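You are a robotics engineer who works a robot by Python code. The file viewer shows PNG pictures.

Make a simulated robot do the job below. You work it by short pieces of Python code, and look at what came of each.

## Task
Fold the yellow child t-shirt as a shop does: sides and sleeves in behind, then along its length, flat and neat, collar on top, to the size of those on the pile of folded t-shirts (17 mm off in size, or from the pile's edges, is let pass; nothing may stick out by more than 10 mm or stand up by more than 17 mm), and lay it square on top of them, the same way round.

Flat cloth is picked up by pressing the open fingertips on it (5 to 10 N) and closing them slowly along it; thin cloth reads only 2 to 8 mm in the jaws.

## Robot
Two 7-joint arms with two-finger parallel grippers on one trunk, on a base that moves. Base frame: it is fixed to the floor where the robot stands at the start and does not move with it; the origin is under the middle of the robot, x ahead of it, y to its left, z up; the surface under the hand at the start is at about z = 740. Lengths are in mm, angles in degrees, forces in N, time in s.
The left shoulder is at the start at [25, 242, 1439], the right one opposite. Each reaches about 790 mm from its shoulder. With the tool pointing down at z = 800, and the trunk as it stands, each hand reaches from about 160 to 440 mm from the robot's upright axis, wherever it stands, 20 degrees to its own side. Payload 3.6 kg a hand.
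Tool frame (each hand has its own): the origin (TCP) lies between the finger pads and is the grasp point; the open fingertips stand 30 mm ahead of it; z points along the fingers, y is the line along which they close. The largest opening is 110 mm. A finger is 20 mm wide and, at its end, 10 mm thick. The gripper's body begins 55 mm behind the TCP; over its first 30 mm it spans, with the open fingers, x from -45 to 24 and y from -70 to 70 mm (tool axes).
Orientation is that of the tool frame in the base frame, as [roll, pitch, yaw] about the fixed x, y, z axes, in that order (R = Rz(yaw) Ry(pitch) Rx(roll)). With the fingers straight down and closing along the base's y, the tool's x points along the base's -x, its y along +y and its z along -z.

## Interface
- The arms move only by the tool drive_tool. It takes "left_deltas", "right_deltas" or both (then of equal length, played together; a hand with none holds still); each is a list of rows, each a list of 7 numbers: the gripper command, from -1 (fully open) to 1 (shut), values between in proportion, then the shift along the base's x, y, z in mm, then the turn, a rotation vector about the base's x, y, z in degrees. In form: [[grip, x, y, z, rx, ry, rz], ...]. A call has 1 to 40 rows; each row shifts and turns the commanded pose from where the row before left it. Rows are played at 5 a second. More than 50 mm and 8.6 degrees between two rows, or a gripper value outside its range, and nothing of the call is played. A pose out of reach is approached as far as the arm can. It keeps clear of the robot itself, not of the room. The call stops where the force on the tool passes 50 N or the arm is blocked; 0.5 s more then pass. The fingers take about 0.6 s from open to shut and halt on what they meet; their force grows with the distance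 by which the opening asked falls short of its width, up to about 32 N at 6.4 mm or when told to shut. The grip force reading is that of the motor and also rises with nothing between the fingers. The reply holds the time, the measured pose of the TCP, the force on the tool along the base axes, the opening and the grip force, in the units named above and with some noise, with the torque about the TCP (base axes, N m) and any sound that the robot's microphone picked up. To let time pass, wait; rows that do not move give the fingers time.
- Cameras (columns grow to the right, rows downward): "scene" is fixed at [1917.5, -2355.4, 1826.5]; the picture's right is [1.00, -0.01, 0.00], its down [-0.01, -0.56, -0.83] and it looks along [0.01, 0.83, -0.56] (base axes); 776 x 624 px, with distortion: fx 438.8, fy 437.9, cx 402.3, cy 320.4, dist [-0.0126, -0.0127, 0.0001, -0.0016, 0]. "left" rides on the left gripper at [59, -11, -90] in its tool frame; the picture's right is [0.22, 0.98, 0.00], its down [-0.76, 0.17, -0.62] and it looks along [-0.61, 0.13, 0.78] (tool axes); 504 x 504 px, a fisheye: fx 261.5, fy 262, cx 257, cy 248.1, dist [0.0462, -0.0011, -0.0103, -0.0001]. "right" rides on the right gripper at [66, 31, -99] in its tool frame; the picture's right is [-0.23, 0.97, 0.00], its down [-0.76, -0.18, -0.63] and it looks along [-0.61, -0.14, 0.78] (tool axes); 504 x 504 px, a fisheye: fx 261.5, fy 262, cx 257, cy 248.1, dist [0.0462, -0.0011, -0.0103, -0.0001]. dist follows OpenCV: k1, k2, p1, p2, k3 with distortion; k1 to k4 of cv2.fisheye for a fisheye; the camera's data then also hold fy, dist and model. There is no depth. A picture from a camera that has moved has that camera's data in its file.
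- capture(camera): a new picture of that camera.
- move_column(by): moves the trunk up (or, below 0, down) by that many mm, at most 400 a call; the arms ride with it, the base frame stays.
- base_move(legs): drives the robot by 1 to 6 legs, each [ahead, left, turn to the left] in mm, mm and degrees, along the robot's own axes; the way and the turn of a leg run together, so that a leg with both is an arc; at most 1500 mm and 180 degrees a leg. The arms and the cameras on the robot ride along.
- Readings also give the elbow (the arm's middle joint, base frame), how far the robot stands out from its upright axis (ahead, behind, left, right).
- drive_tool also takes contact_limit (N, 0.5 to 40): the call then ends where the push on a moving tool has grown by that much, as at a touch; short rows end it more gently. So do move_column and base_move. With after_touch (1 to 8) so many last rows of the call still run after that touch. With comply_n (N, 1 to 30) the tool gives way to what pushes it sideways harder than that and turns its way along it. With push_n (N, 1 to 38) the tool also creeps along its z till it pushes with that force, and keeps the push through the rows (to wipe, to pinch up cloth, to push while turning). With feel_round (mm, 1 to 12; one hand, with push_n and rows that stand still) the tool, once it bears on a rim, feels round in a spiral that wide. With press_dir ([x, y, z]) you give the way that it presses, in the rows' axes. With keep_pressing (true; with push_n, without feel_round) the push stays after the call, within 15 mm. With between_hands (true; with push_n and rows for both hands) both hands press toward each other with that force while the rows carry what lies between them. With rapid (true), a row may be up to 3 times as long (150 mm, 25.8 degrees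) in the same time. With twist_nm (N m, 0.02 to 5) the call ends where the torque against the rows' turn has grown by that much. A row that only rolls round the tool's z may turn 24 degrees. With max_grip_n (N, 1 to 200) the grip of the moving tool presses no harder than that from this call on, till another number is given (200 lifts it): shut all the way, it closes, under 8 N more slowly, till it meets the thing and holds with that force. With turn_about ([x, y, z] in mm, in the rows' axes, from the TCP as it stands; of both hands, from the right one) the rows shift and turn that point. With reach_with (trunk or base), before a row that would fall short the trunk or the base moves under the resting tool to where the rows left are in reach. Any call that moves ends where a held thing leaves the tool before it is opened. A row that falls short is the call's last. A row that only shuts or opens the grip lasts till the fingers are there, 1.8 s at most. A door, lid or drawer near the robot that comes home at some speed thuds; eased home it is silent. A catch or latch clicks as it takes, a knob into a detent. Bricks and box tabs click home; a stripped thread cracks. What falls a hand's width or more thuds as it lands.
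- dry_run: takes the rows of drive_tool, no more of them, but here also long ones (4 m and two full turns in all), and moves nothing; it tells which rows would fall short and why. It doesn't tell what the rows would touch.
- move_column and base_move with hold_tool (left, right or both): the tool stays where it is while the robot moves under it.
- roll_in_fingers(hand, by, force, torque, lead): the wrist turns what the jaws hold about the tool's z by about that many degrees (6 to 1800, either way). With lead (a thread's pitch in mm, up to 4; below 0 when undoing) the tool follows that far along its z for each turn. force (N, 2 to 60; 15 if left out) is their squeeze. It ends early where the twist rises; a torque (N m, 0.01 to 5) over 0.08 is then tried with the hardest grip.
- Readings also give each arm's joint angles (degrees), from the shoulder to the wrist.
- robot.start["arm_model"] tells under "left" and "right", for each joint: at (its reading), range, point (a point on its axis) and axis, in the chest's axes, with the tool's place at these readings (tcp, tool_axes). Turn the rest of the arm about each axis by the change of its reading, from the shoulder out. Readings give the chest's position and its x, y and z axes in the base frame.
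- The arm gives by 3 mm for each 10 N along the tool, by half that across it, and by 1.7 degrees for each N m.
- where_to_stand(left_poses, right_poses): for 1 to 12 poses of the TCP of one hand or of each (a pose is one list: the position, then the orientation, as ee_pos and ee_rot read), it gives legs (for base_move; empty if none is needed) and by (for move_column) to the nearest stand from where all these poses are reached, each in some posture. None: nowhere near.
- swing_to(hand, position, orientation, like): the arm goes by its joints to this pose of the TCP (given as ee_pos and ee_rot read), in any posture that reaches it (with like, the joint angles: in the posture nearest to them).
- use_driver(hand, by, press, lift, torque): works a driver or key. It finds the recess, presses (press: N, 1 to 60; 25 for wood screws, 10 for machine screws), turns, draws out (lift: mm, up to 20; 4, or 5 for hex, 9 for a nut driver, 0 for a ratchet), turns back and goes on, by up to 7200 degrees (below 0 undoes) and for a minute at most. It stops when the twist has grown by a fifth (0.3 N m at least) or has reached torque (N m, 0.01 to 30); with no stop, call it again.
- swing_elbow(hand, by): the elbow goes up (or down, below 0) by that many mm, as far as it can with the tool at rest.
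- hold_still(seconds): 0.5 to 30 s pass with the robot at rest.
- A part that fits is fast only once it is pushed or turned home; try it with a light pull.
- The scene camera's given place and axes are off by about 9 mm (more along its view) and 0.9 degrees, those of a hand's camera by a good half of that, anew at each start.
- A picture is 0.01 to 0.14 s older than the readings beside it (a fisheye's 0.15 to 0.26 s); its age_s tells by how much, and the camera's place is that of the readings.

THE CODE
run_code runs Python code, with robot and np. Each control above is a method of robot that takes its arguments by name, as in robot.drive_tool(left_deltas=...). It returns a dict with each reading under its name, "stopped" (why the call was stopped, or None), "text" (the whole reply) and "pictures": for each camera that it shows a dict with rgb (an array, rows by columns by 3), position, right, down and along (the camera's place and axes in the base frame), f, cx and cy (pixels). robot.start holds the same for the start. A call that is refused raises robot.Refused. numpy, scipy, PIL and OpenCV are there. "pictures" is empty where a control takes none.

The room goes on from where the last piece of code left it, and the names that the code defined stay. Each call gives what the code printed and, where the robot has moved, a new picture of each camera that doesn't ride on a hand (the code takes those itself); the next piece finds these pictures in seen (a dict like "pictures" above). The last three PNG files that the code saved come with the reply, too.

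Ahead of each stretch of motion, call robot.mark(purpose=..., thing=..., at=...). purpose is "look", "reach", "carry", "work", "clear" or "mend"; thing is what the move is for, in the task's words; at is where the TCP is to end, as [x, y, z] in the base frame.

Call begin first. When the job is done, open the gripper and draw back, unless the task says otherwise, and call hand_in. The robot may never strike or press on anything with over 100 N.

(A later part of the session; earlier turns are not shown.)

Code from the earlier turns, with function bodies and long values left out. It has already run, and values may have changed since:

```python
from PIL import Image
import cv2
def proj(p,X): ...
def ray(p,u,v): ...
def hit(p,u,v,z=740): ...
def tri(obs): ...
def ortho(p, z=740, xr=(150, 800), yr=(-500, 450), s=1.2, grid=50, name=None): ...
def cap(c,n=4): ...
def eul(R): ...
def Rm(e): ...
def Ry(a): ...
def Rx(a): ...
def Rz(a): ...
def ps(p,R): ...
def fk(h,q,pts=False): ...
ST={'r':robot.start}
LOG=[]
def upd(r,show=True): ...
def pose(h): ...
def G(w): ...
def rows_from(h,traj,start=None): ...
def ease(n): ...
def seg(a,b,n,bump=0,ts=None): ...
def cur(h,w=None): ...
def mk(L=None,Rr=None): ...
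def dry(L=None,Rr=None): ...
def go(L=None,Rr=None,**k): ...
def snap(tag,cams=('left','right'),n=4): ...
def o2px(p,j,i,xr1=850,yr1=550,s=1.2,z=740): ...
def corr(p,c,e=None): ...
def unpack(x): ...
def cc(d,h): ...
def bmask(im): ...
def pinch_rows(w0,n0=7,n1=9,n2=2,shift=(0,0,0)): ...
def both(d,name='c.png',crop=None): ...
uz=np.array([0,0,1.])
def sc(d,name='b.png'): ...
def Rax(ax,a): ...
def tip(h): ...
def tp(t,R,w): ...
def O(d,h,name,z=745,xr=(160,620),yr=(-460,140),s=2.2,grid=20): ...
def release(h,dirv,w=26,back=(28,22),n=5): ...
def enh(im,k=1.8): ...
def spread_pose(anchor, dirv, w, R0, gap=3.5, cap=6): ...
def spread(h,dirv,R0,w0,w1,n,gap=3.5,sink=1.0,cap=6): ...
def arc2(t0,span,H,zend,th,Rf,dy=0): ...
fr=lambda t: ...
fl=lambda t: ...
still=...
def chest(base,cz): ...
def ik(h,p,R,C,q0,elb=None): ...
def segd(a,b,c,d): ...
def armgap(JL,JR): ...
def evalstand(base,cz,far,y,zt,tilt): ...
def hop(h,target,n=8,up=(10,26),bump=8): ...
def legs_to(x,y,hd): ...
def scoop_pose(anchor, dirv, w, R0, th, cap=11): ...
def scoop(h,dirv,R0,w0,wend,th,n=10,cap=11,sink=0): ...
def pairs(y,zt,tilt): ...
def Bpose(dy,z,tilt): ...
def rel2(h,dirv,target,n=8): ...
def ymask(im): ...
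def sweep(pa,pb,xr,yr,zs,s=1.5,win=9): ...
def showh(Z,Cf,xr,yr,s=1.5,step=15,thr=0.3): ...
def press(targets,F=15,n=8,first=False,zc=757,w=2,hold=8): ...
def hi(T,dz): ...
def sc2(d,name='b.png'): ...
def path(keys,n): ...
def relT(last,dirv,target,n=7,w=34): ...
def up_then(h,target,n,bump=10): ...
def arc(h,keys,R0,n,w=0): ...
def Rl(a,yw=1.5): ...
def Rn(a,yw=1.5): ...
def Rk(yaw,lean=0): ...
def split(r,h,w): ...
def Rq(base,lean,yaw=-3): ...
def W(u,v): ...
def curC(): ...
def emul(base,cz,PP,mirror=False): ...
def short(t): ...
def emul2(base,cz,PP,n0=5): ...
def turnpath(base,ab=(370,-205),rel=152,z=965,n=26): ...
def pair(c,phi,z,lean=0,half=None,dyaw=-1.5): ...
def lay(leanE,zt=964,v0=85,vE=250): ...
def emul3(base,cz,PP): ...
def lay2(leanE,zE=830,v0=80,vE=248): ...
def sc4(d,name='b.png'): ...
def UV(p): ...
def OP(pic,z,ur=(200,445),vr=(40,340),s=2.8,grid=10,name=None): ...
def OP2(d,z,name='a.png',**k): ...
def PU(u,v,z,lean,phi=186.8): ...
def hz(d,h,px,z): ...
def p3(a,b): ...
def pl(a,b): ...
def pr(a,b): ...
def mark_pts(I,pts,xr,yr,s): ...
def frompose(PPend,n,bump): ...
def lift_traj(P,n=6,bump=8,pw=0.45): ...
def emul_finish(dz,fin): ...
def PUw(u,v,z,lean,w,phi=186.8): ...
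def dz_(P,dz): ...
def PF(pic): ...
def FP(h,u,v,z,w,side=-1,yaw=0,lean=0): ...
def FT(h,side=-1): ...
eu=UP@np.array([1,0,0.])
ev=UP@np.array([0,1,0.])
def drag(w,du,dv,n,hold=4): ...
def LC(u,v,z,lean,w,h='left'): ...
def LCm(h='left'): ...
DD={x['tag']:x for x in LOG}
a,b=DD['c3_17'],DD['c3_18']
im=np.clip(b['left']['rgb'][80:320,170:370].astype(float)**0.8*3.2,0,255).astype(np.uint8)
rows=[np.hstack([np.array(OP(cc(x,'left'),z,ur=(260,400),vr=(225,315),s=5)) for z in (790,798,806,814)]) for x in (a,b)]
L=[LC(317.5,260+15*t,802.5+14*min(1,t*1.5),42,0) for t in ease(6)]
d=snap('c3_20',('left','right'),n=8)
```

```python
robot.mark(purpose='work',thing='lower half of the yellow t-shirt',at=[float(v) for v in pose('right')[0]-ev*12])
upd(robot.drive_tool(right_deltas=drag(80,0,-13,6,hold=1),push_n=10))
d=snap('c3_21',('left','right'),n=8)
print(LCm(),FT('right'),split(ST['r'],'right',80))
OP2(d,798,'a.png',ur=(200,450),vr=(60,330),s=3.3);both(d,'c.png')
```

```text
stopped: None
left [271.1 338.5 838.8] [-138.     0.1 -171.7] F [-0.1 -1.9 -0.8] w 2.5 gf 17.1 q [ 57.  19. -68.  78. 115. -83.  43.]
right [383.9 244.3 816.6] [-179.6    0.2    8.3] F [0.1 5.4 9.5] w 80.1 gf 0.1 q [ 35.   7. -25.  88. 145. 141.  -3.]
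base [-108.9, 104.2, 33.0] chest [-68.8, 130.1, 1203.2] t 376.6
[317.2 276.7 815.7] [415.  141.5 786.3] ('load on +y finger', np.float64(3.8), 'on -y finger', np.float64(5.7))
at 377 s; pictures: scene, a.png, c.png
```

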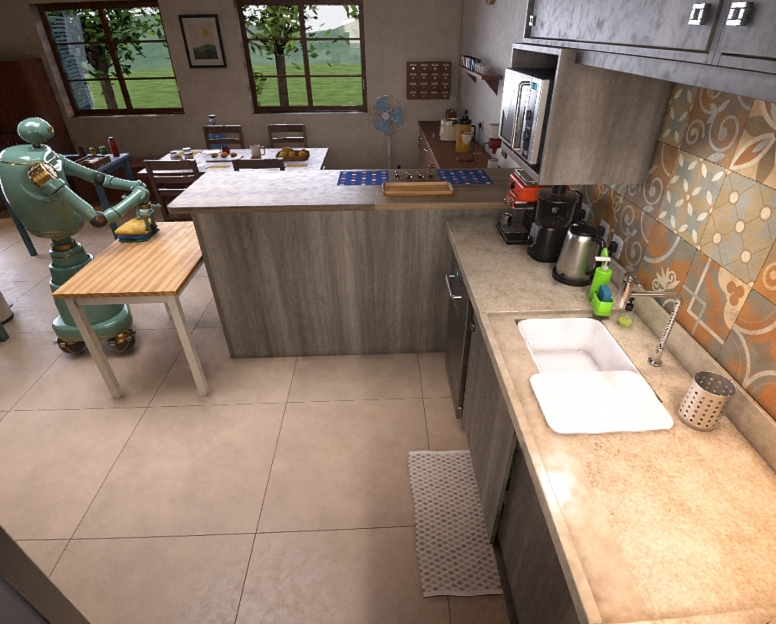

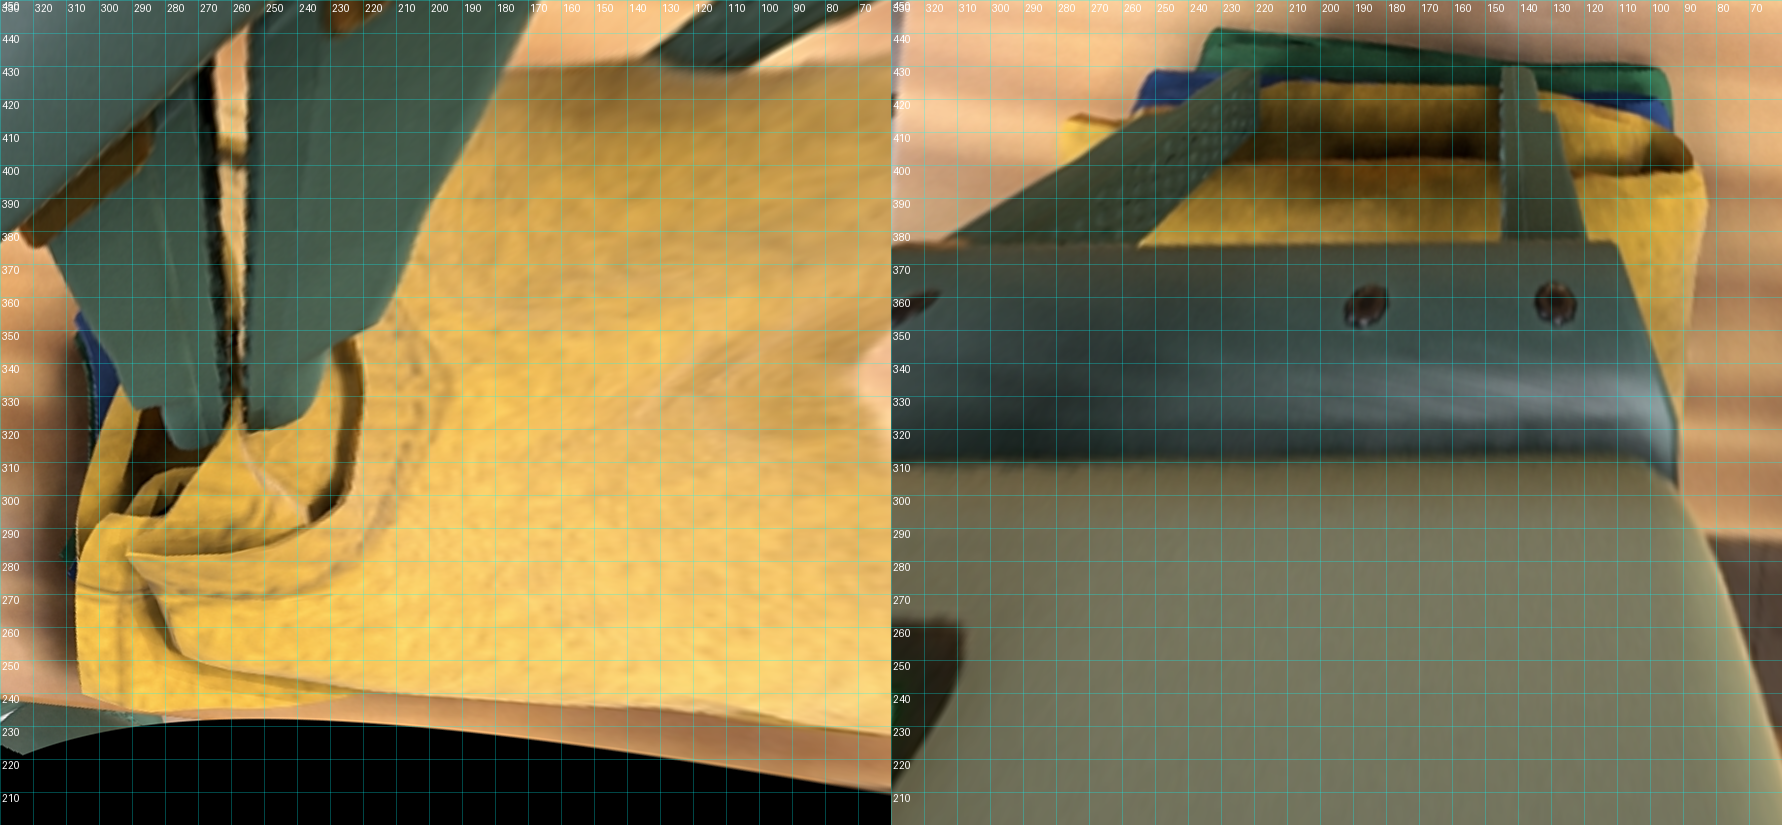

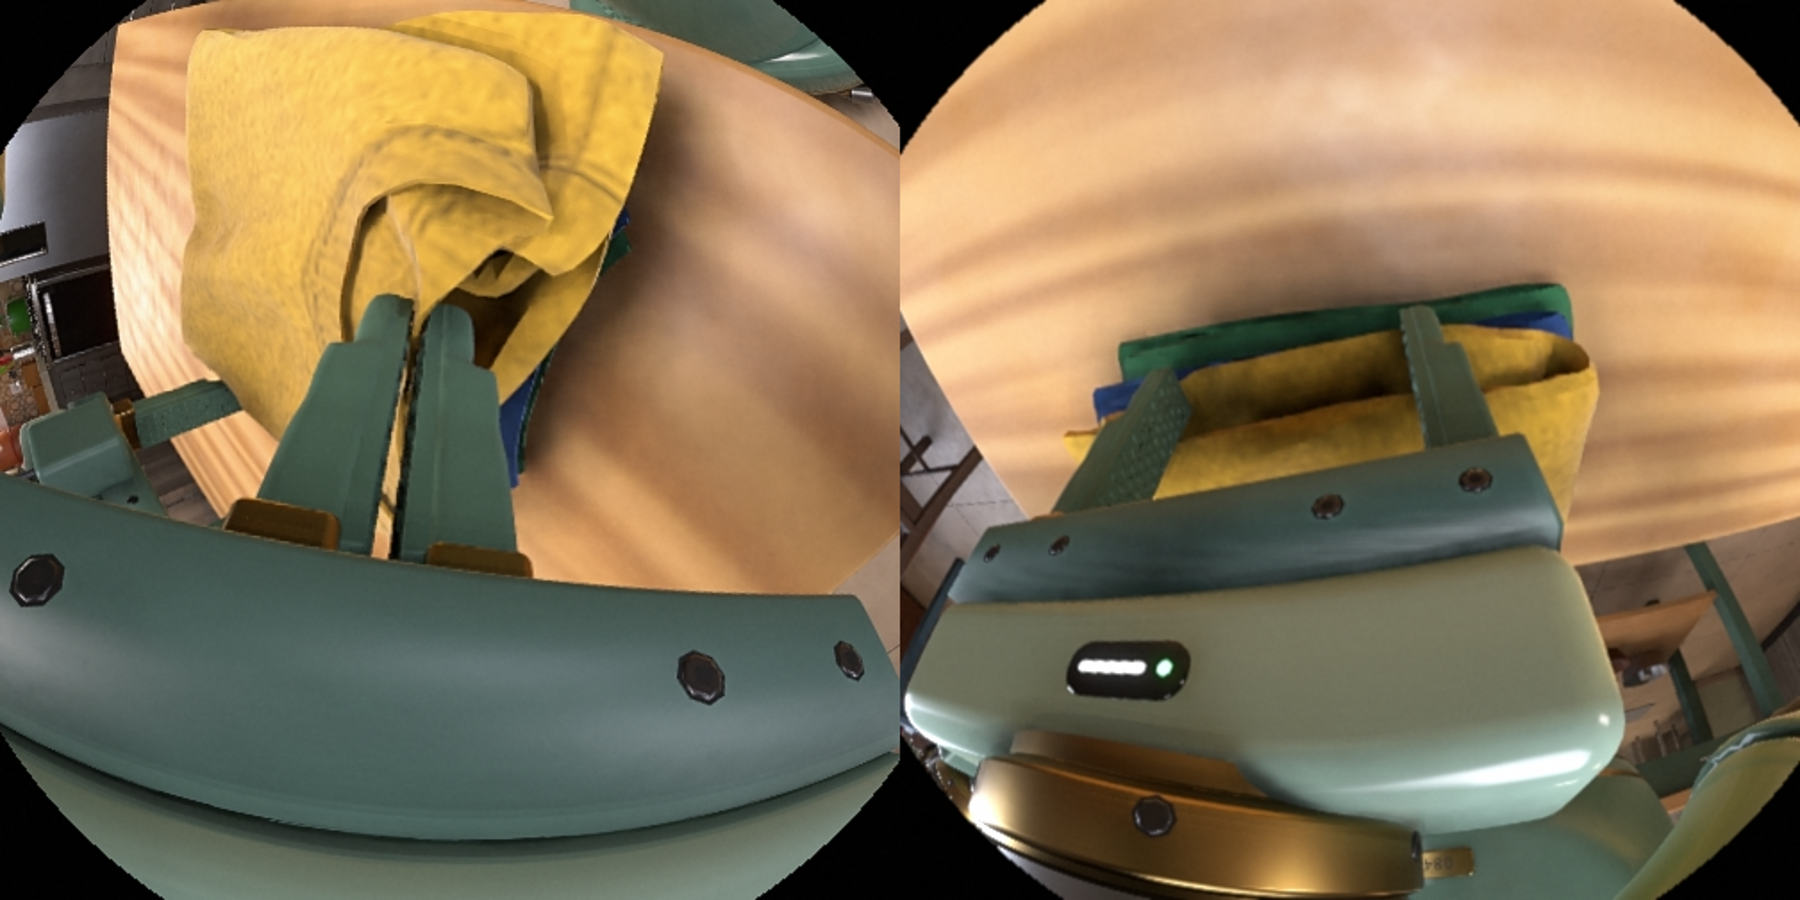

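```python
def flow(a,b,h,z,pts,half=11,rng=22,s=3.0,h2=None):
    out=[]
    for (u,v) in pts:
        A=OP(cc(a,h),z,ur=(u-half,u+half),vr=(v-half,v+half),s=s,grid=0);B=OP(cc(b,h2 or h),z,ur=(u-half-rng,u+half+rng),vr=(v-half-rng,v+half+rng),s=s,grid=0)
        def hp(I):
            g=np.log(np.array(I)[...,:2].astype(np.float32).mean(2)+5);return cv2.GaussianBlur(g,(0,0),1.2)-cv2.GaussianBlur(g,(0,0),6)
        M=cv2.matchTemplate(hp(B),hp(A),cv2.TM_CCOEFF_NORMED);i,j=np.unravel_index(M.argmax(),M.shape)
        out.append('(%d,%d): du %.1f dv %.1f [%.2f]'%(u,v,rng-i/s,rng-j/s,M.max()))
    print('\n'.join(out))
DD={x['tag']:x for x in LOG}
print('right cam top 18->20');flow(DD['c3_18'],DD['c3_20'],'right',803,[(393,225),(393,200),(393,175),(393,115)],half=9)
print('right cam top 20->21');flow(DD['c3_20'],DD['c3_21'],'right',803,[(393,225),(393,200),(393,175),(390,112)],half=9)
print('left cam 18->21');flow(DD['c3_18'],DD['c3_21'],'left',808,[(262,250),(260,220),(260,190),(290,200),(320,190),(350,180)])
rows=[np.array(Image.fromarray(DD[n]['right']['rgb'][140:330,80:420]).resize((1190,665),Image.LANCZOS)) for n in ('c3_18','c3_21')]
Image.fromarray(np.vstack(rows)).save('a.png')
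d=snap('c3_21s',('scene',),n=8);sc4(d,'b.png')
```

```text
right cam top 18->20
(393,225): du -22.0 dv -12.7 [0.58]
(393,200): du 0.3 dv 3.7 [0.80]
(393,175): du 0.3 dv 3.3 [0.71]
(393,115): du -11.7 dv 12.0 [0.38]
right cam top 20->21
(393,225): du -2.0 dv -0.3 [0.51]
(393,200): du -2.0 dv -13.0 [0.61]
(393,175): du -3.3 dv -2.7 [0.61]
(390,112): du 3.7 dv -15.7 [0.61]
left cam 18->21
(262,250): du 1.7 dv -4.3 [0.69]
(260,220): du 6.7 dv 7.7 [0.36]
(260,190): du 0.7 dv -0.3 [0.60]
(290,200): du 3.3 dv -2.0 [0.55]
(320,190): du -1.0 dv 6.0 [0.38]
(350,180): du -17.3 dv 6.7 [0.41]
at 377 s; pictures: a.png, b.png
```

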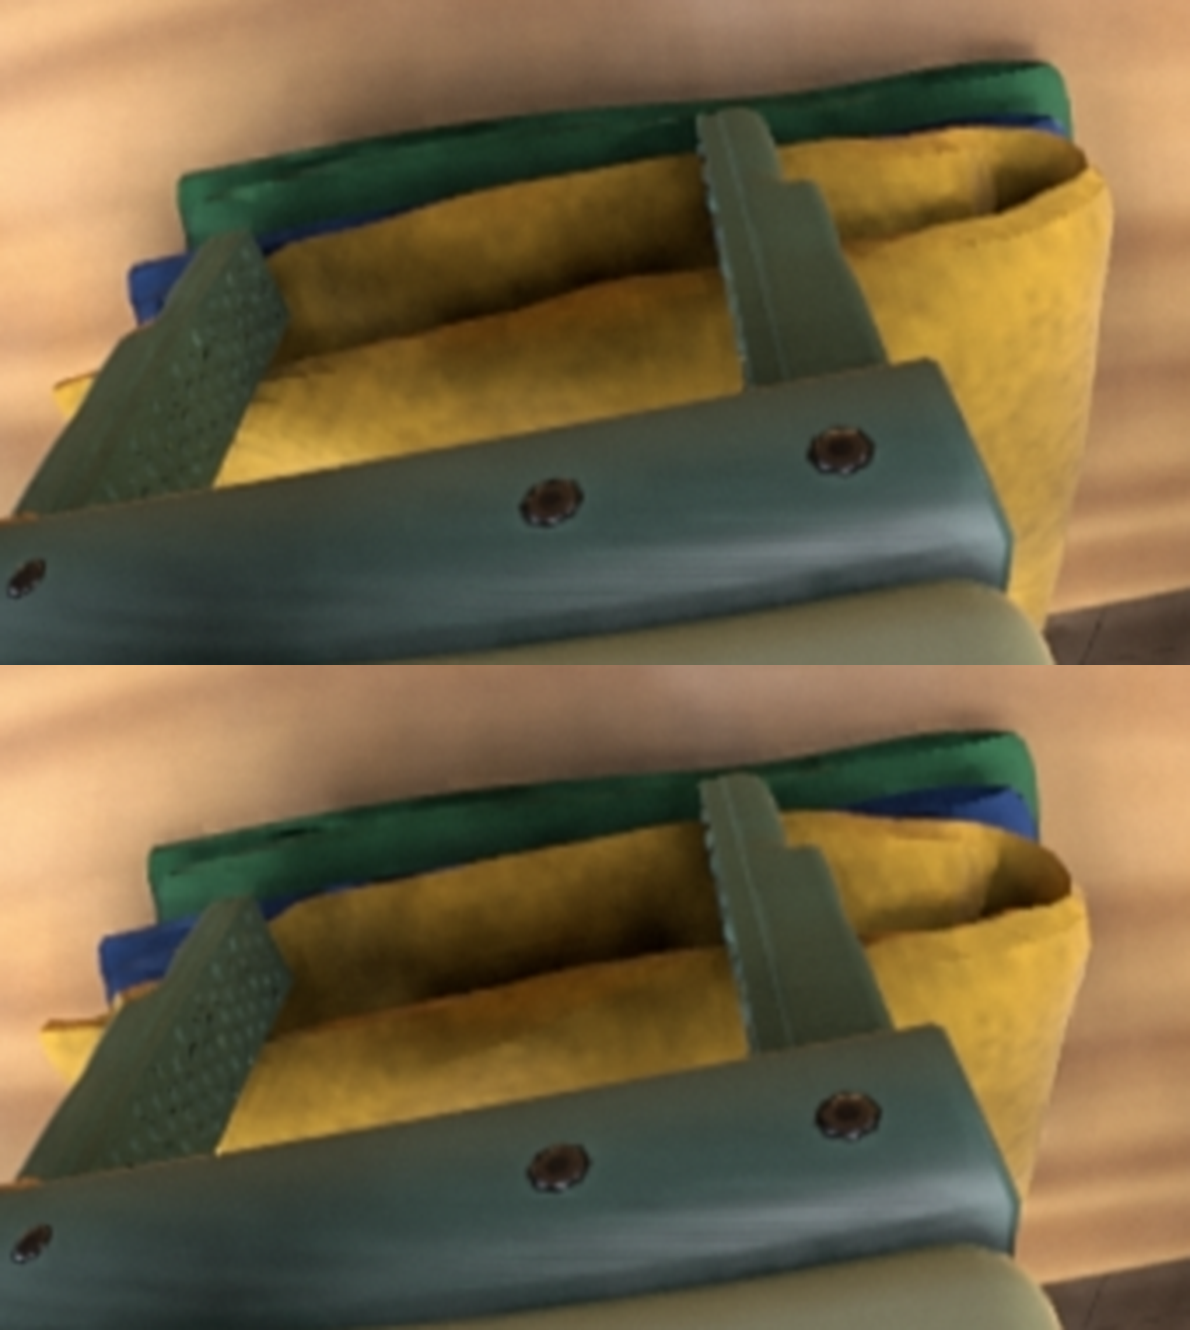

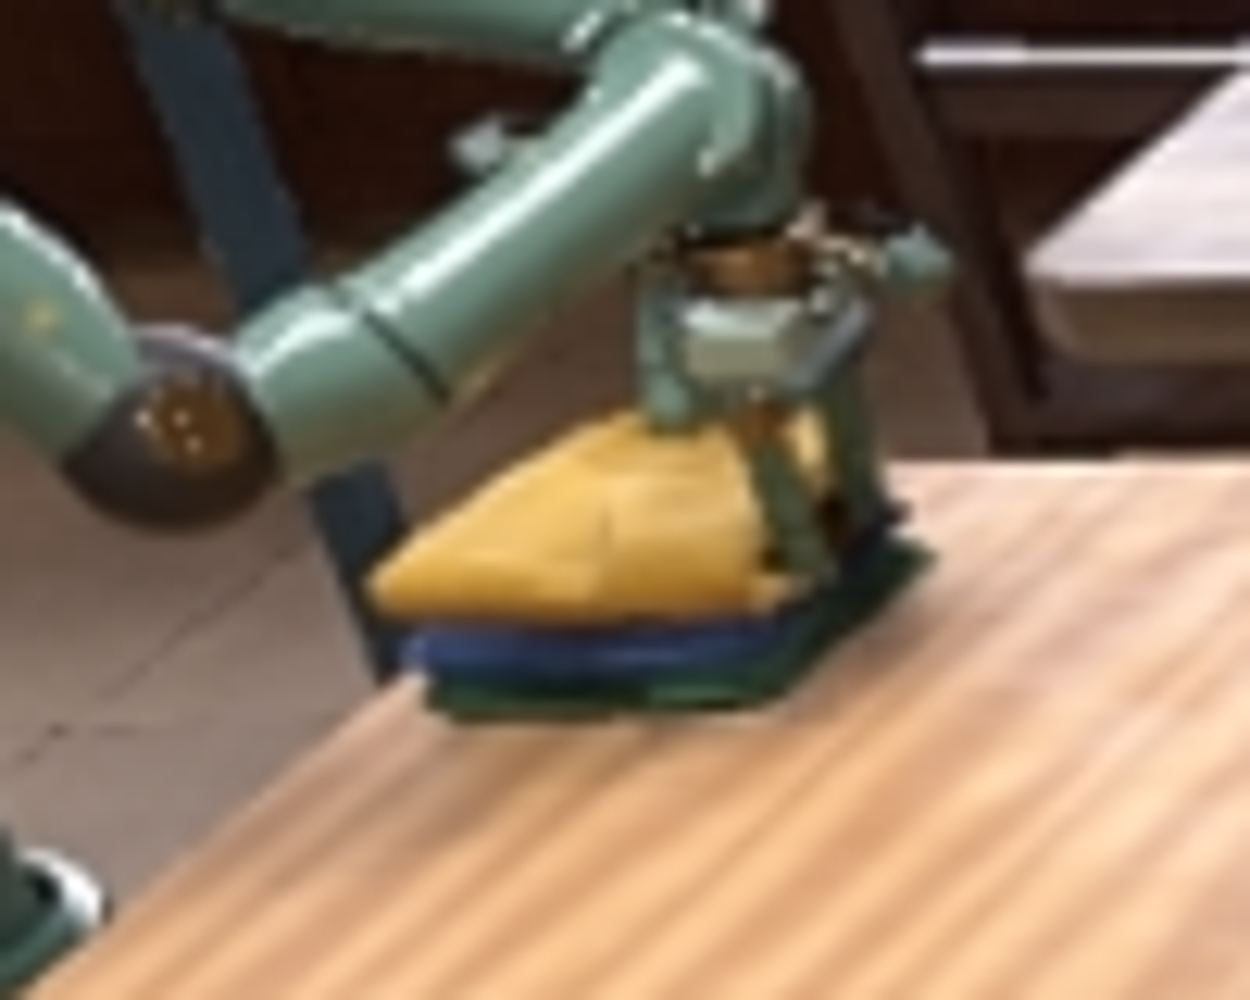

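```python
def NA(u,v,z,lean,w,yaw=-90):
    """right hand, closing along u, tips leaning toward +u; (u,v,z) = outer (lowest) tip corner of the lower finger"""
    R=Rax(ev,-lean)@Rk(8.3+yaw)
    e=R[:,1]*np.sign(R[:,1]@(-eu))      # toward the lower (-u) finger
    return tp(np.r_[W(u,v),z]-(w/2+10)*e,R,w)
p,R=pose('right')
for lean in (25,32,40):
  for yaw in (-90,90):
    up=[(p+uz*12,R,80),(p+uz*36,R,80)]
    P=NA(214,138,812,lean,34,yaw)
    T=up+seg(up[-1],P,18,bump=45)+[NA(224,138,797,lean,34,yaw),NA(243,138,795,lean,34,yaw),NA(243,138,786,lean,34,yaw),NA(243,114,786,lean,34,yaw)]
    print(lean,yaw,robot.dry_run(**mk(None,T))['text'][:330])
```

```text
25 -90 every row is in reach
25 90 every row is in reach
32 -90 right hand would fall short: row 19, 20 (row 19: the arm would meet the robot's body; short by 10.0 mm and 4.0 degrees; another posture of the arm reaches the last pose; with reach_with the robot looks for a place from which the rows are in reach)
32 90 right hand would fall short: row 19, 20 (row 19: the arm would meet the robot's body; short by 10.0 mm and 4.0 degrees; another posture of the arm reaches the last pose; with reach_with the robot looks for a place from which the rows are in reach)
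40 -90 right hand would fall short: row 17, 18, 19, 20 (row 17: the arm would meet the robot's body; short by 13.0 mm and 5.0 degrees; the last pose is in reach with the trunk moved by 50.0 mm; with reach_with the robot looks for a place from which the rows are in reach)
40 90 right hand would fall short: row 17, 18, 19, 20 (row 17: the arm would meet the robot's body; short by 7.0 mm and 3.0 degrees; another posture of the arm reaches the last pose; with reach_with the robot looks for a place from which the rows are in reach)
at 377 s; pictures: scene
```

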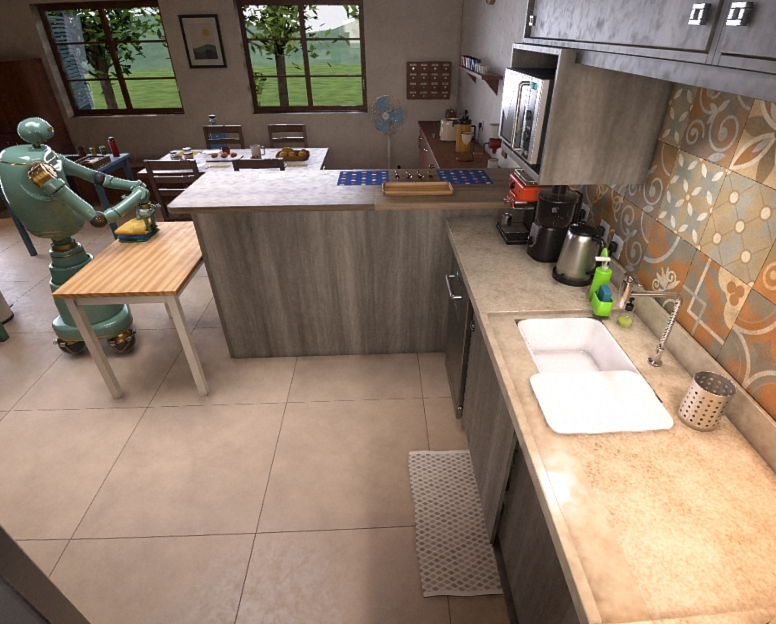

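```python
p,R=pose('right')
L=[LC(317,274,812,42,0),LC(317,272,807,42,0),LC(317,272,806,42,12),LC(317,275,806,42,22),LC(317,284,806,42,22),LC(316,296,808,42,22),LC(312,304,815,42,22)]
L+=seg(L[-1],LC(255,298,812,42,24),8,bump=10)
up=[(p,R,80)]*2+[(p+uz*6,R,80),(p+uz*18,R,80),(p+uz*38,R,80)]
PR=NA(219,138,822,28,36)
Rr=up+seg(up[-1],PR,16,bump=40)
L+=[L[-1]]*(len(Rr)-len(L))
ext=[NA(222,138,799,28,36),NA(241,138,796,28,36),NA(241,138,786,28,36),NA(241,114,786,28,36)]
extL=[LC(255,284,797,42,24),LC(255,268,796,42,24),LC(255,268,796,42,0),LC(255,275,800,42,0)]
t=robot.dry_run(**mk(L+extL,Rr+ext))['text'];print(t[:600])
rows=mk(L,Rr);print(np.abs(np.array(rows['right_deltas'])[:,1:]).max(0),np.linalg.norm(np.array(rows['right_deltas'])[:,4:],axis=1).max())
```

```text
every row is in reach
[13.8  5.8 20.   1.9  1.4  6.9] 7.266934452268037
at 377 s; pictures: scene
```

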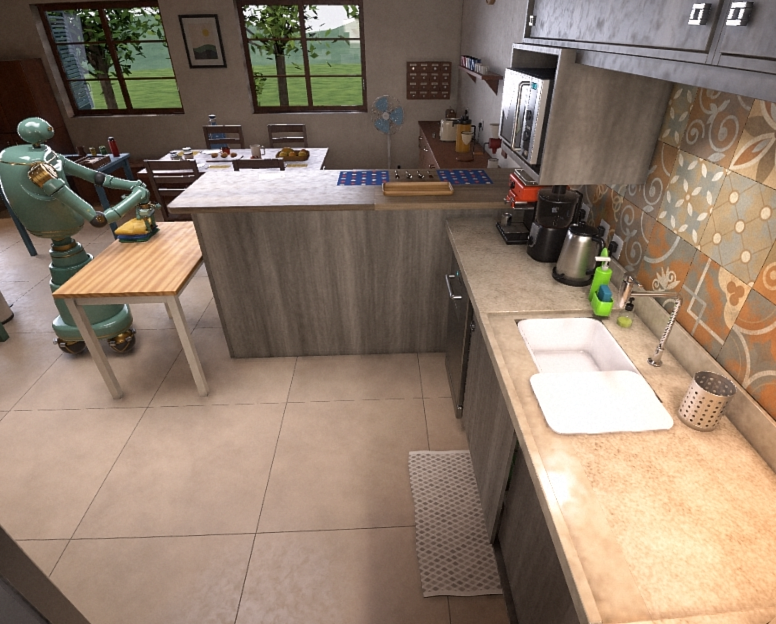

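```python
up=[(p,R,80)]*2+[(p+uz*8+eu*1.5,R,80),(p+uz*24+eu*2,R,80),(p+uz*46,R,80)]
Rr=up+seg(up[-1],PR,16,bump=36)
t=short(robot.dry_run(**mk(L+extL,Rr+ext))['text']);print(t)
if t=='OK':
    robot.mark(purpose='reach',thing='near side of the yellow t-shirt',at=[float(v) for v in PR[0]])
    go(L,Rr)
    d=snap('c3_22',('left','right','scene'),n=8)
    print(LCm(),UV(cc(d,'right')['position']),UV(cc(d,'left')['position']))
    OP2(d,798,'a.png',ur=(200,450),vr=(60,330),s=3.3);both(d,'c.png');sc4(d,'b.png')
```

```text
r[21]  meet the robot's body 7.0
at 377 s; pictures: scene
```

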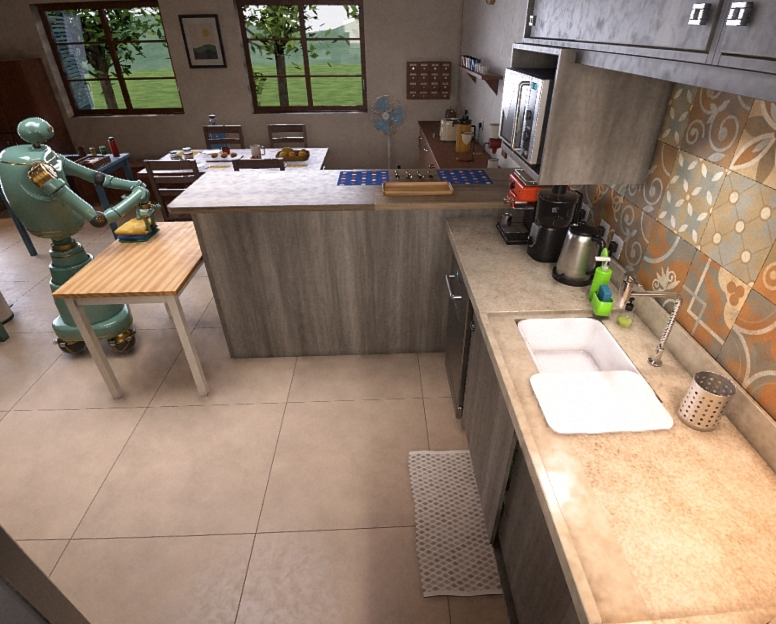

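```python
PR=NA(219,138,818,28,66)
Rr=up+seg(up[-1],PR,16,bump=36)
ext=[NA(222,138,799,28,66),NA(241,138,796,28,66),NA(241,138,786,28,66),NA(241,114,786,28,66)]
t=short(robot.dry_run(**mk(L+extL,Rr+ext))['text']);print(t)
if t=='OK':
    robot.mark(purpose='reach',thing='near side of the yellow t-shirt',at=[float(v) for v in PR[0]])
    go(L,Rr)
    d=snap('c3_22',('left','right','scene'),n=8)
    print(LCm(),UV(cc(d,'right')['position']),UV(cc(d,'left')['position']))
    OP2(d,798,'a.png',ur=(200,450),vr=(60,330),s=3.3);both(d,'c.png');sc4(d,'b.png')
```

```text
OK
stopped: None
left [208.3 342.  842.4] [-138.2   -0.1 -171.6] F [-0.3 -1.5 -0.4] w 23.2 gf 0.1 q [ 52.  30. -68.  95. 112. -80.  48.]
right [221.7 168.9 860. ] [-152.4    0.1  -81.8] F [-0.4  0.2 -0.1] w 66.4 gf 0.1 q [  4.  11. -46. 135.  95. 150.  89.]
base [-108.9, 104.2, 33.0] chest [-68.3, 129.7, 1203.4] t 381.4
[255.5 297.  812.3] [171.8  65.3 939.7] [204.2 358.8 901.2]
at 381 s; pictures: scene, a.png, c.png, b.png
```

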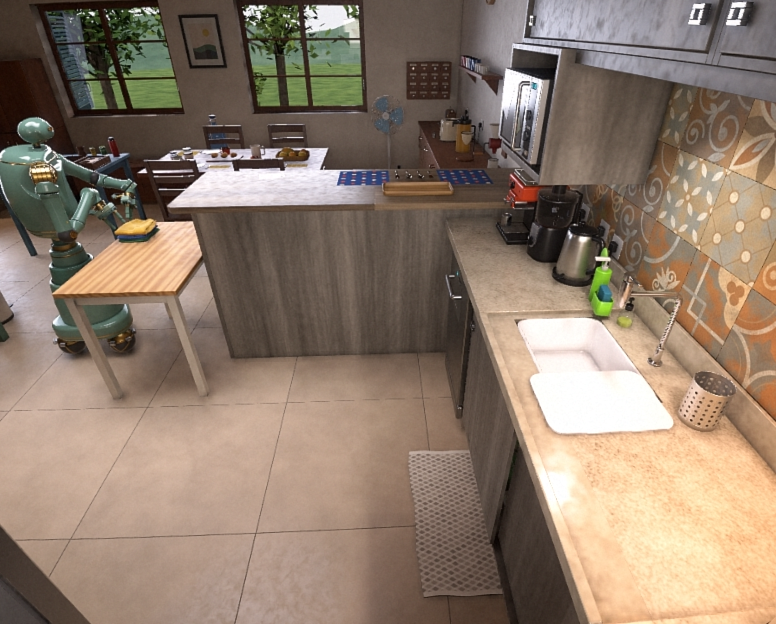

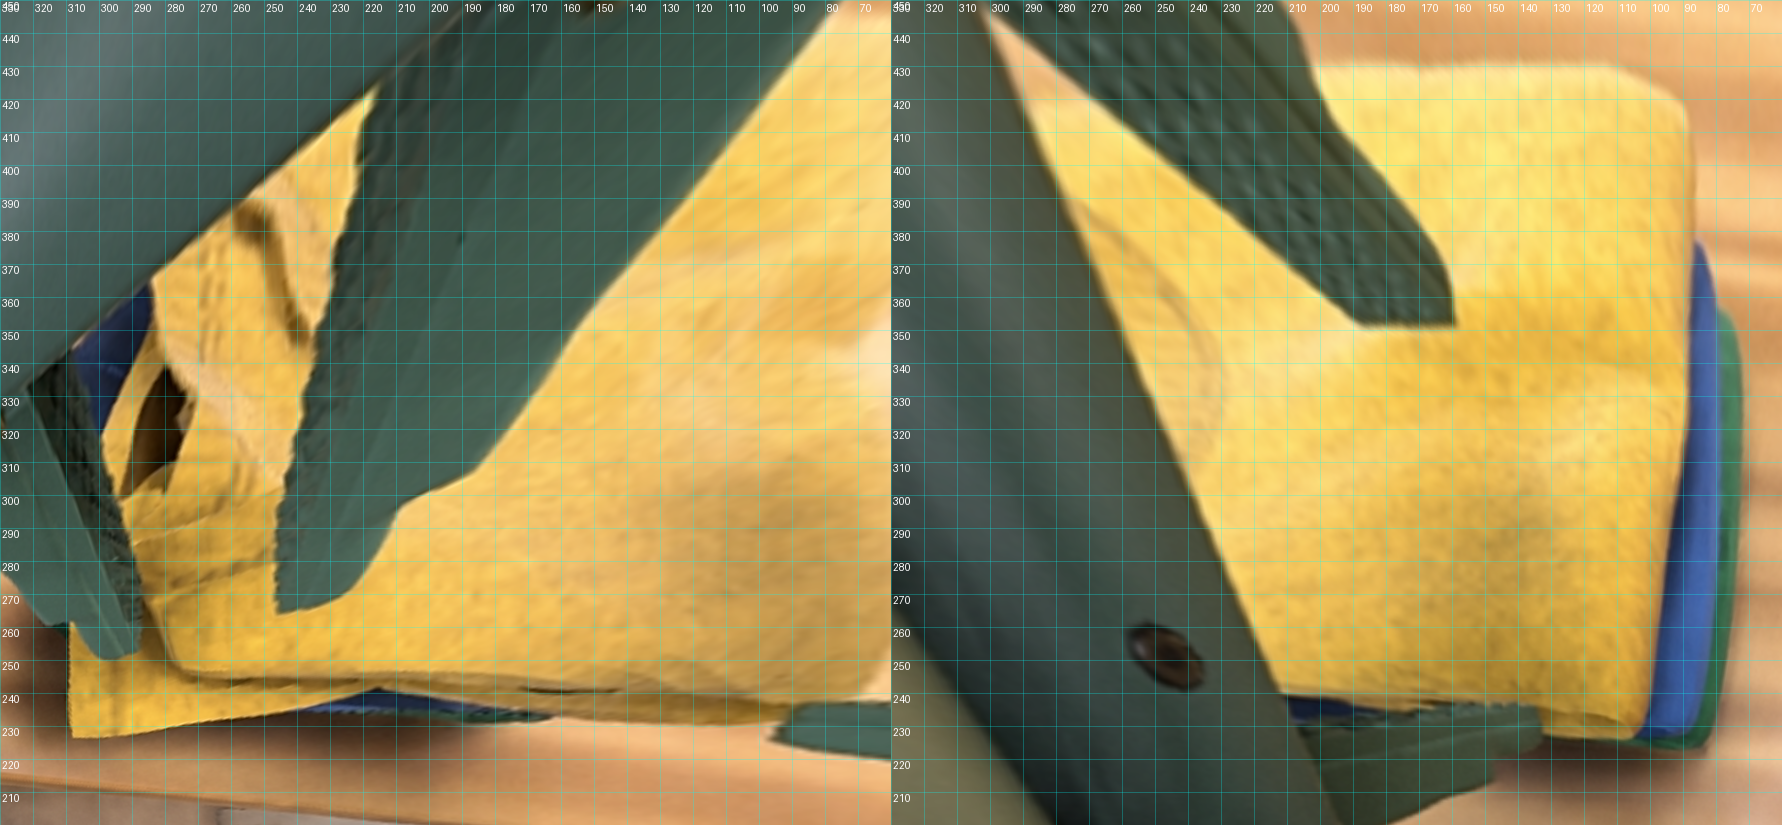

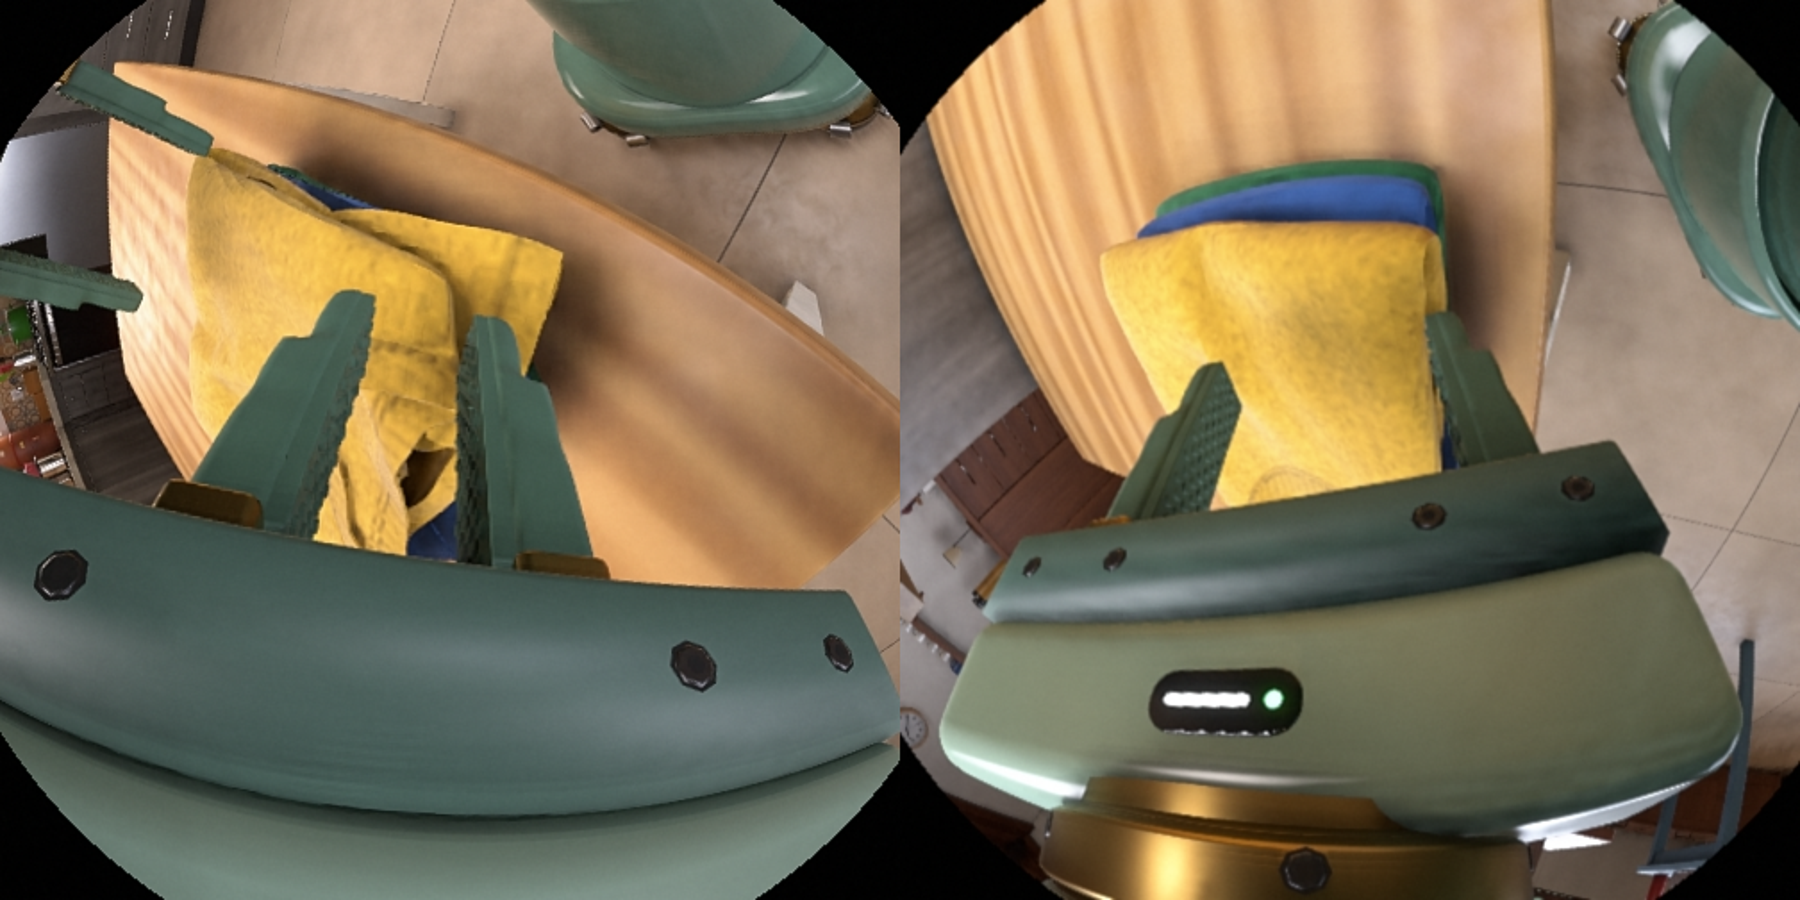

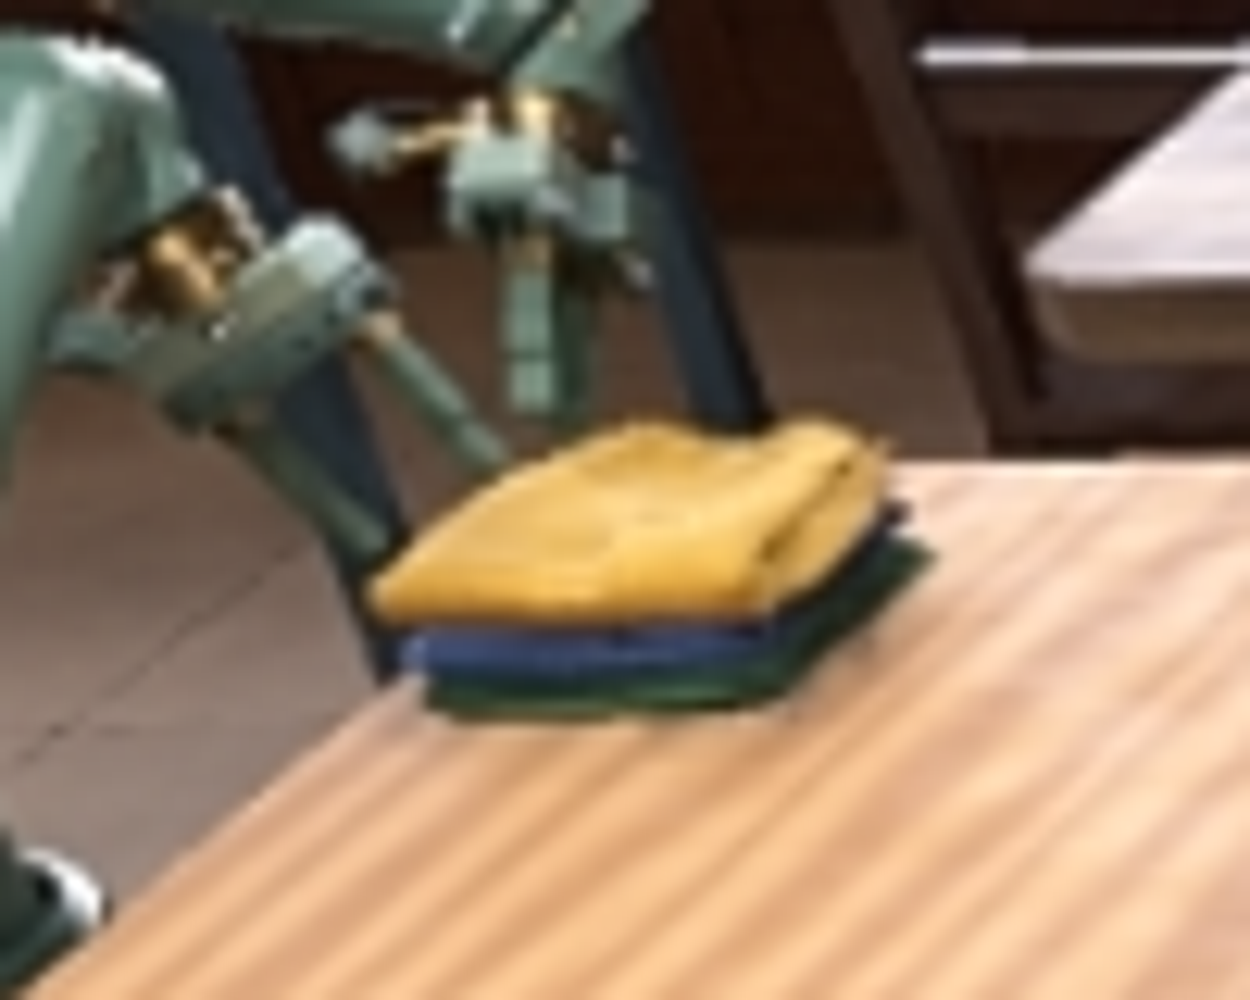

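```python
d=snap('c3_22b',('left','right'),n=12)
A=Image.fromarray(d['left']['rgb'][60:200,90:330]).resize((1680,980),Image.LANCZOS);A.save('a.png')
B=Image.fromarray(d['right']['rgb'][100:290,250:350]).resize((700,1330),Image.LANCZOS);B.save('b.png')
DD={x['tag']:x for x in LOG}
rows=[np.hstack([np.array(OP(cc(x,h),z,ur=(215,265),vr=(85,190),s=4.2)) for z in (790,797,804,811)]) for x,h in ((d,'left'),(d,'right'),(DD['c3_21'],'left'),(DD['c3_13'],'left'),(DD['c3_7b'],'left'))]
Image.fromarray(np.vstack(rows)).save('c.png')
```

```text
at 381 s; pictures: a.png, b.png, c.png
```

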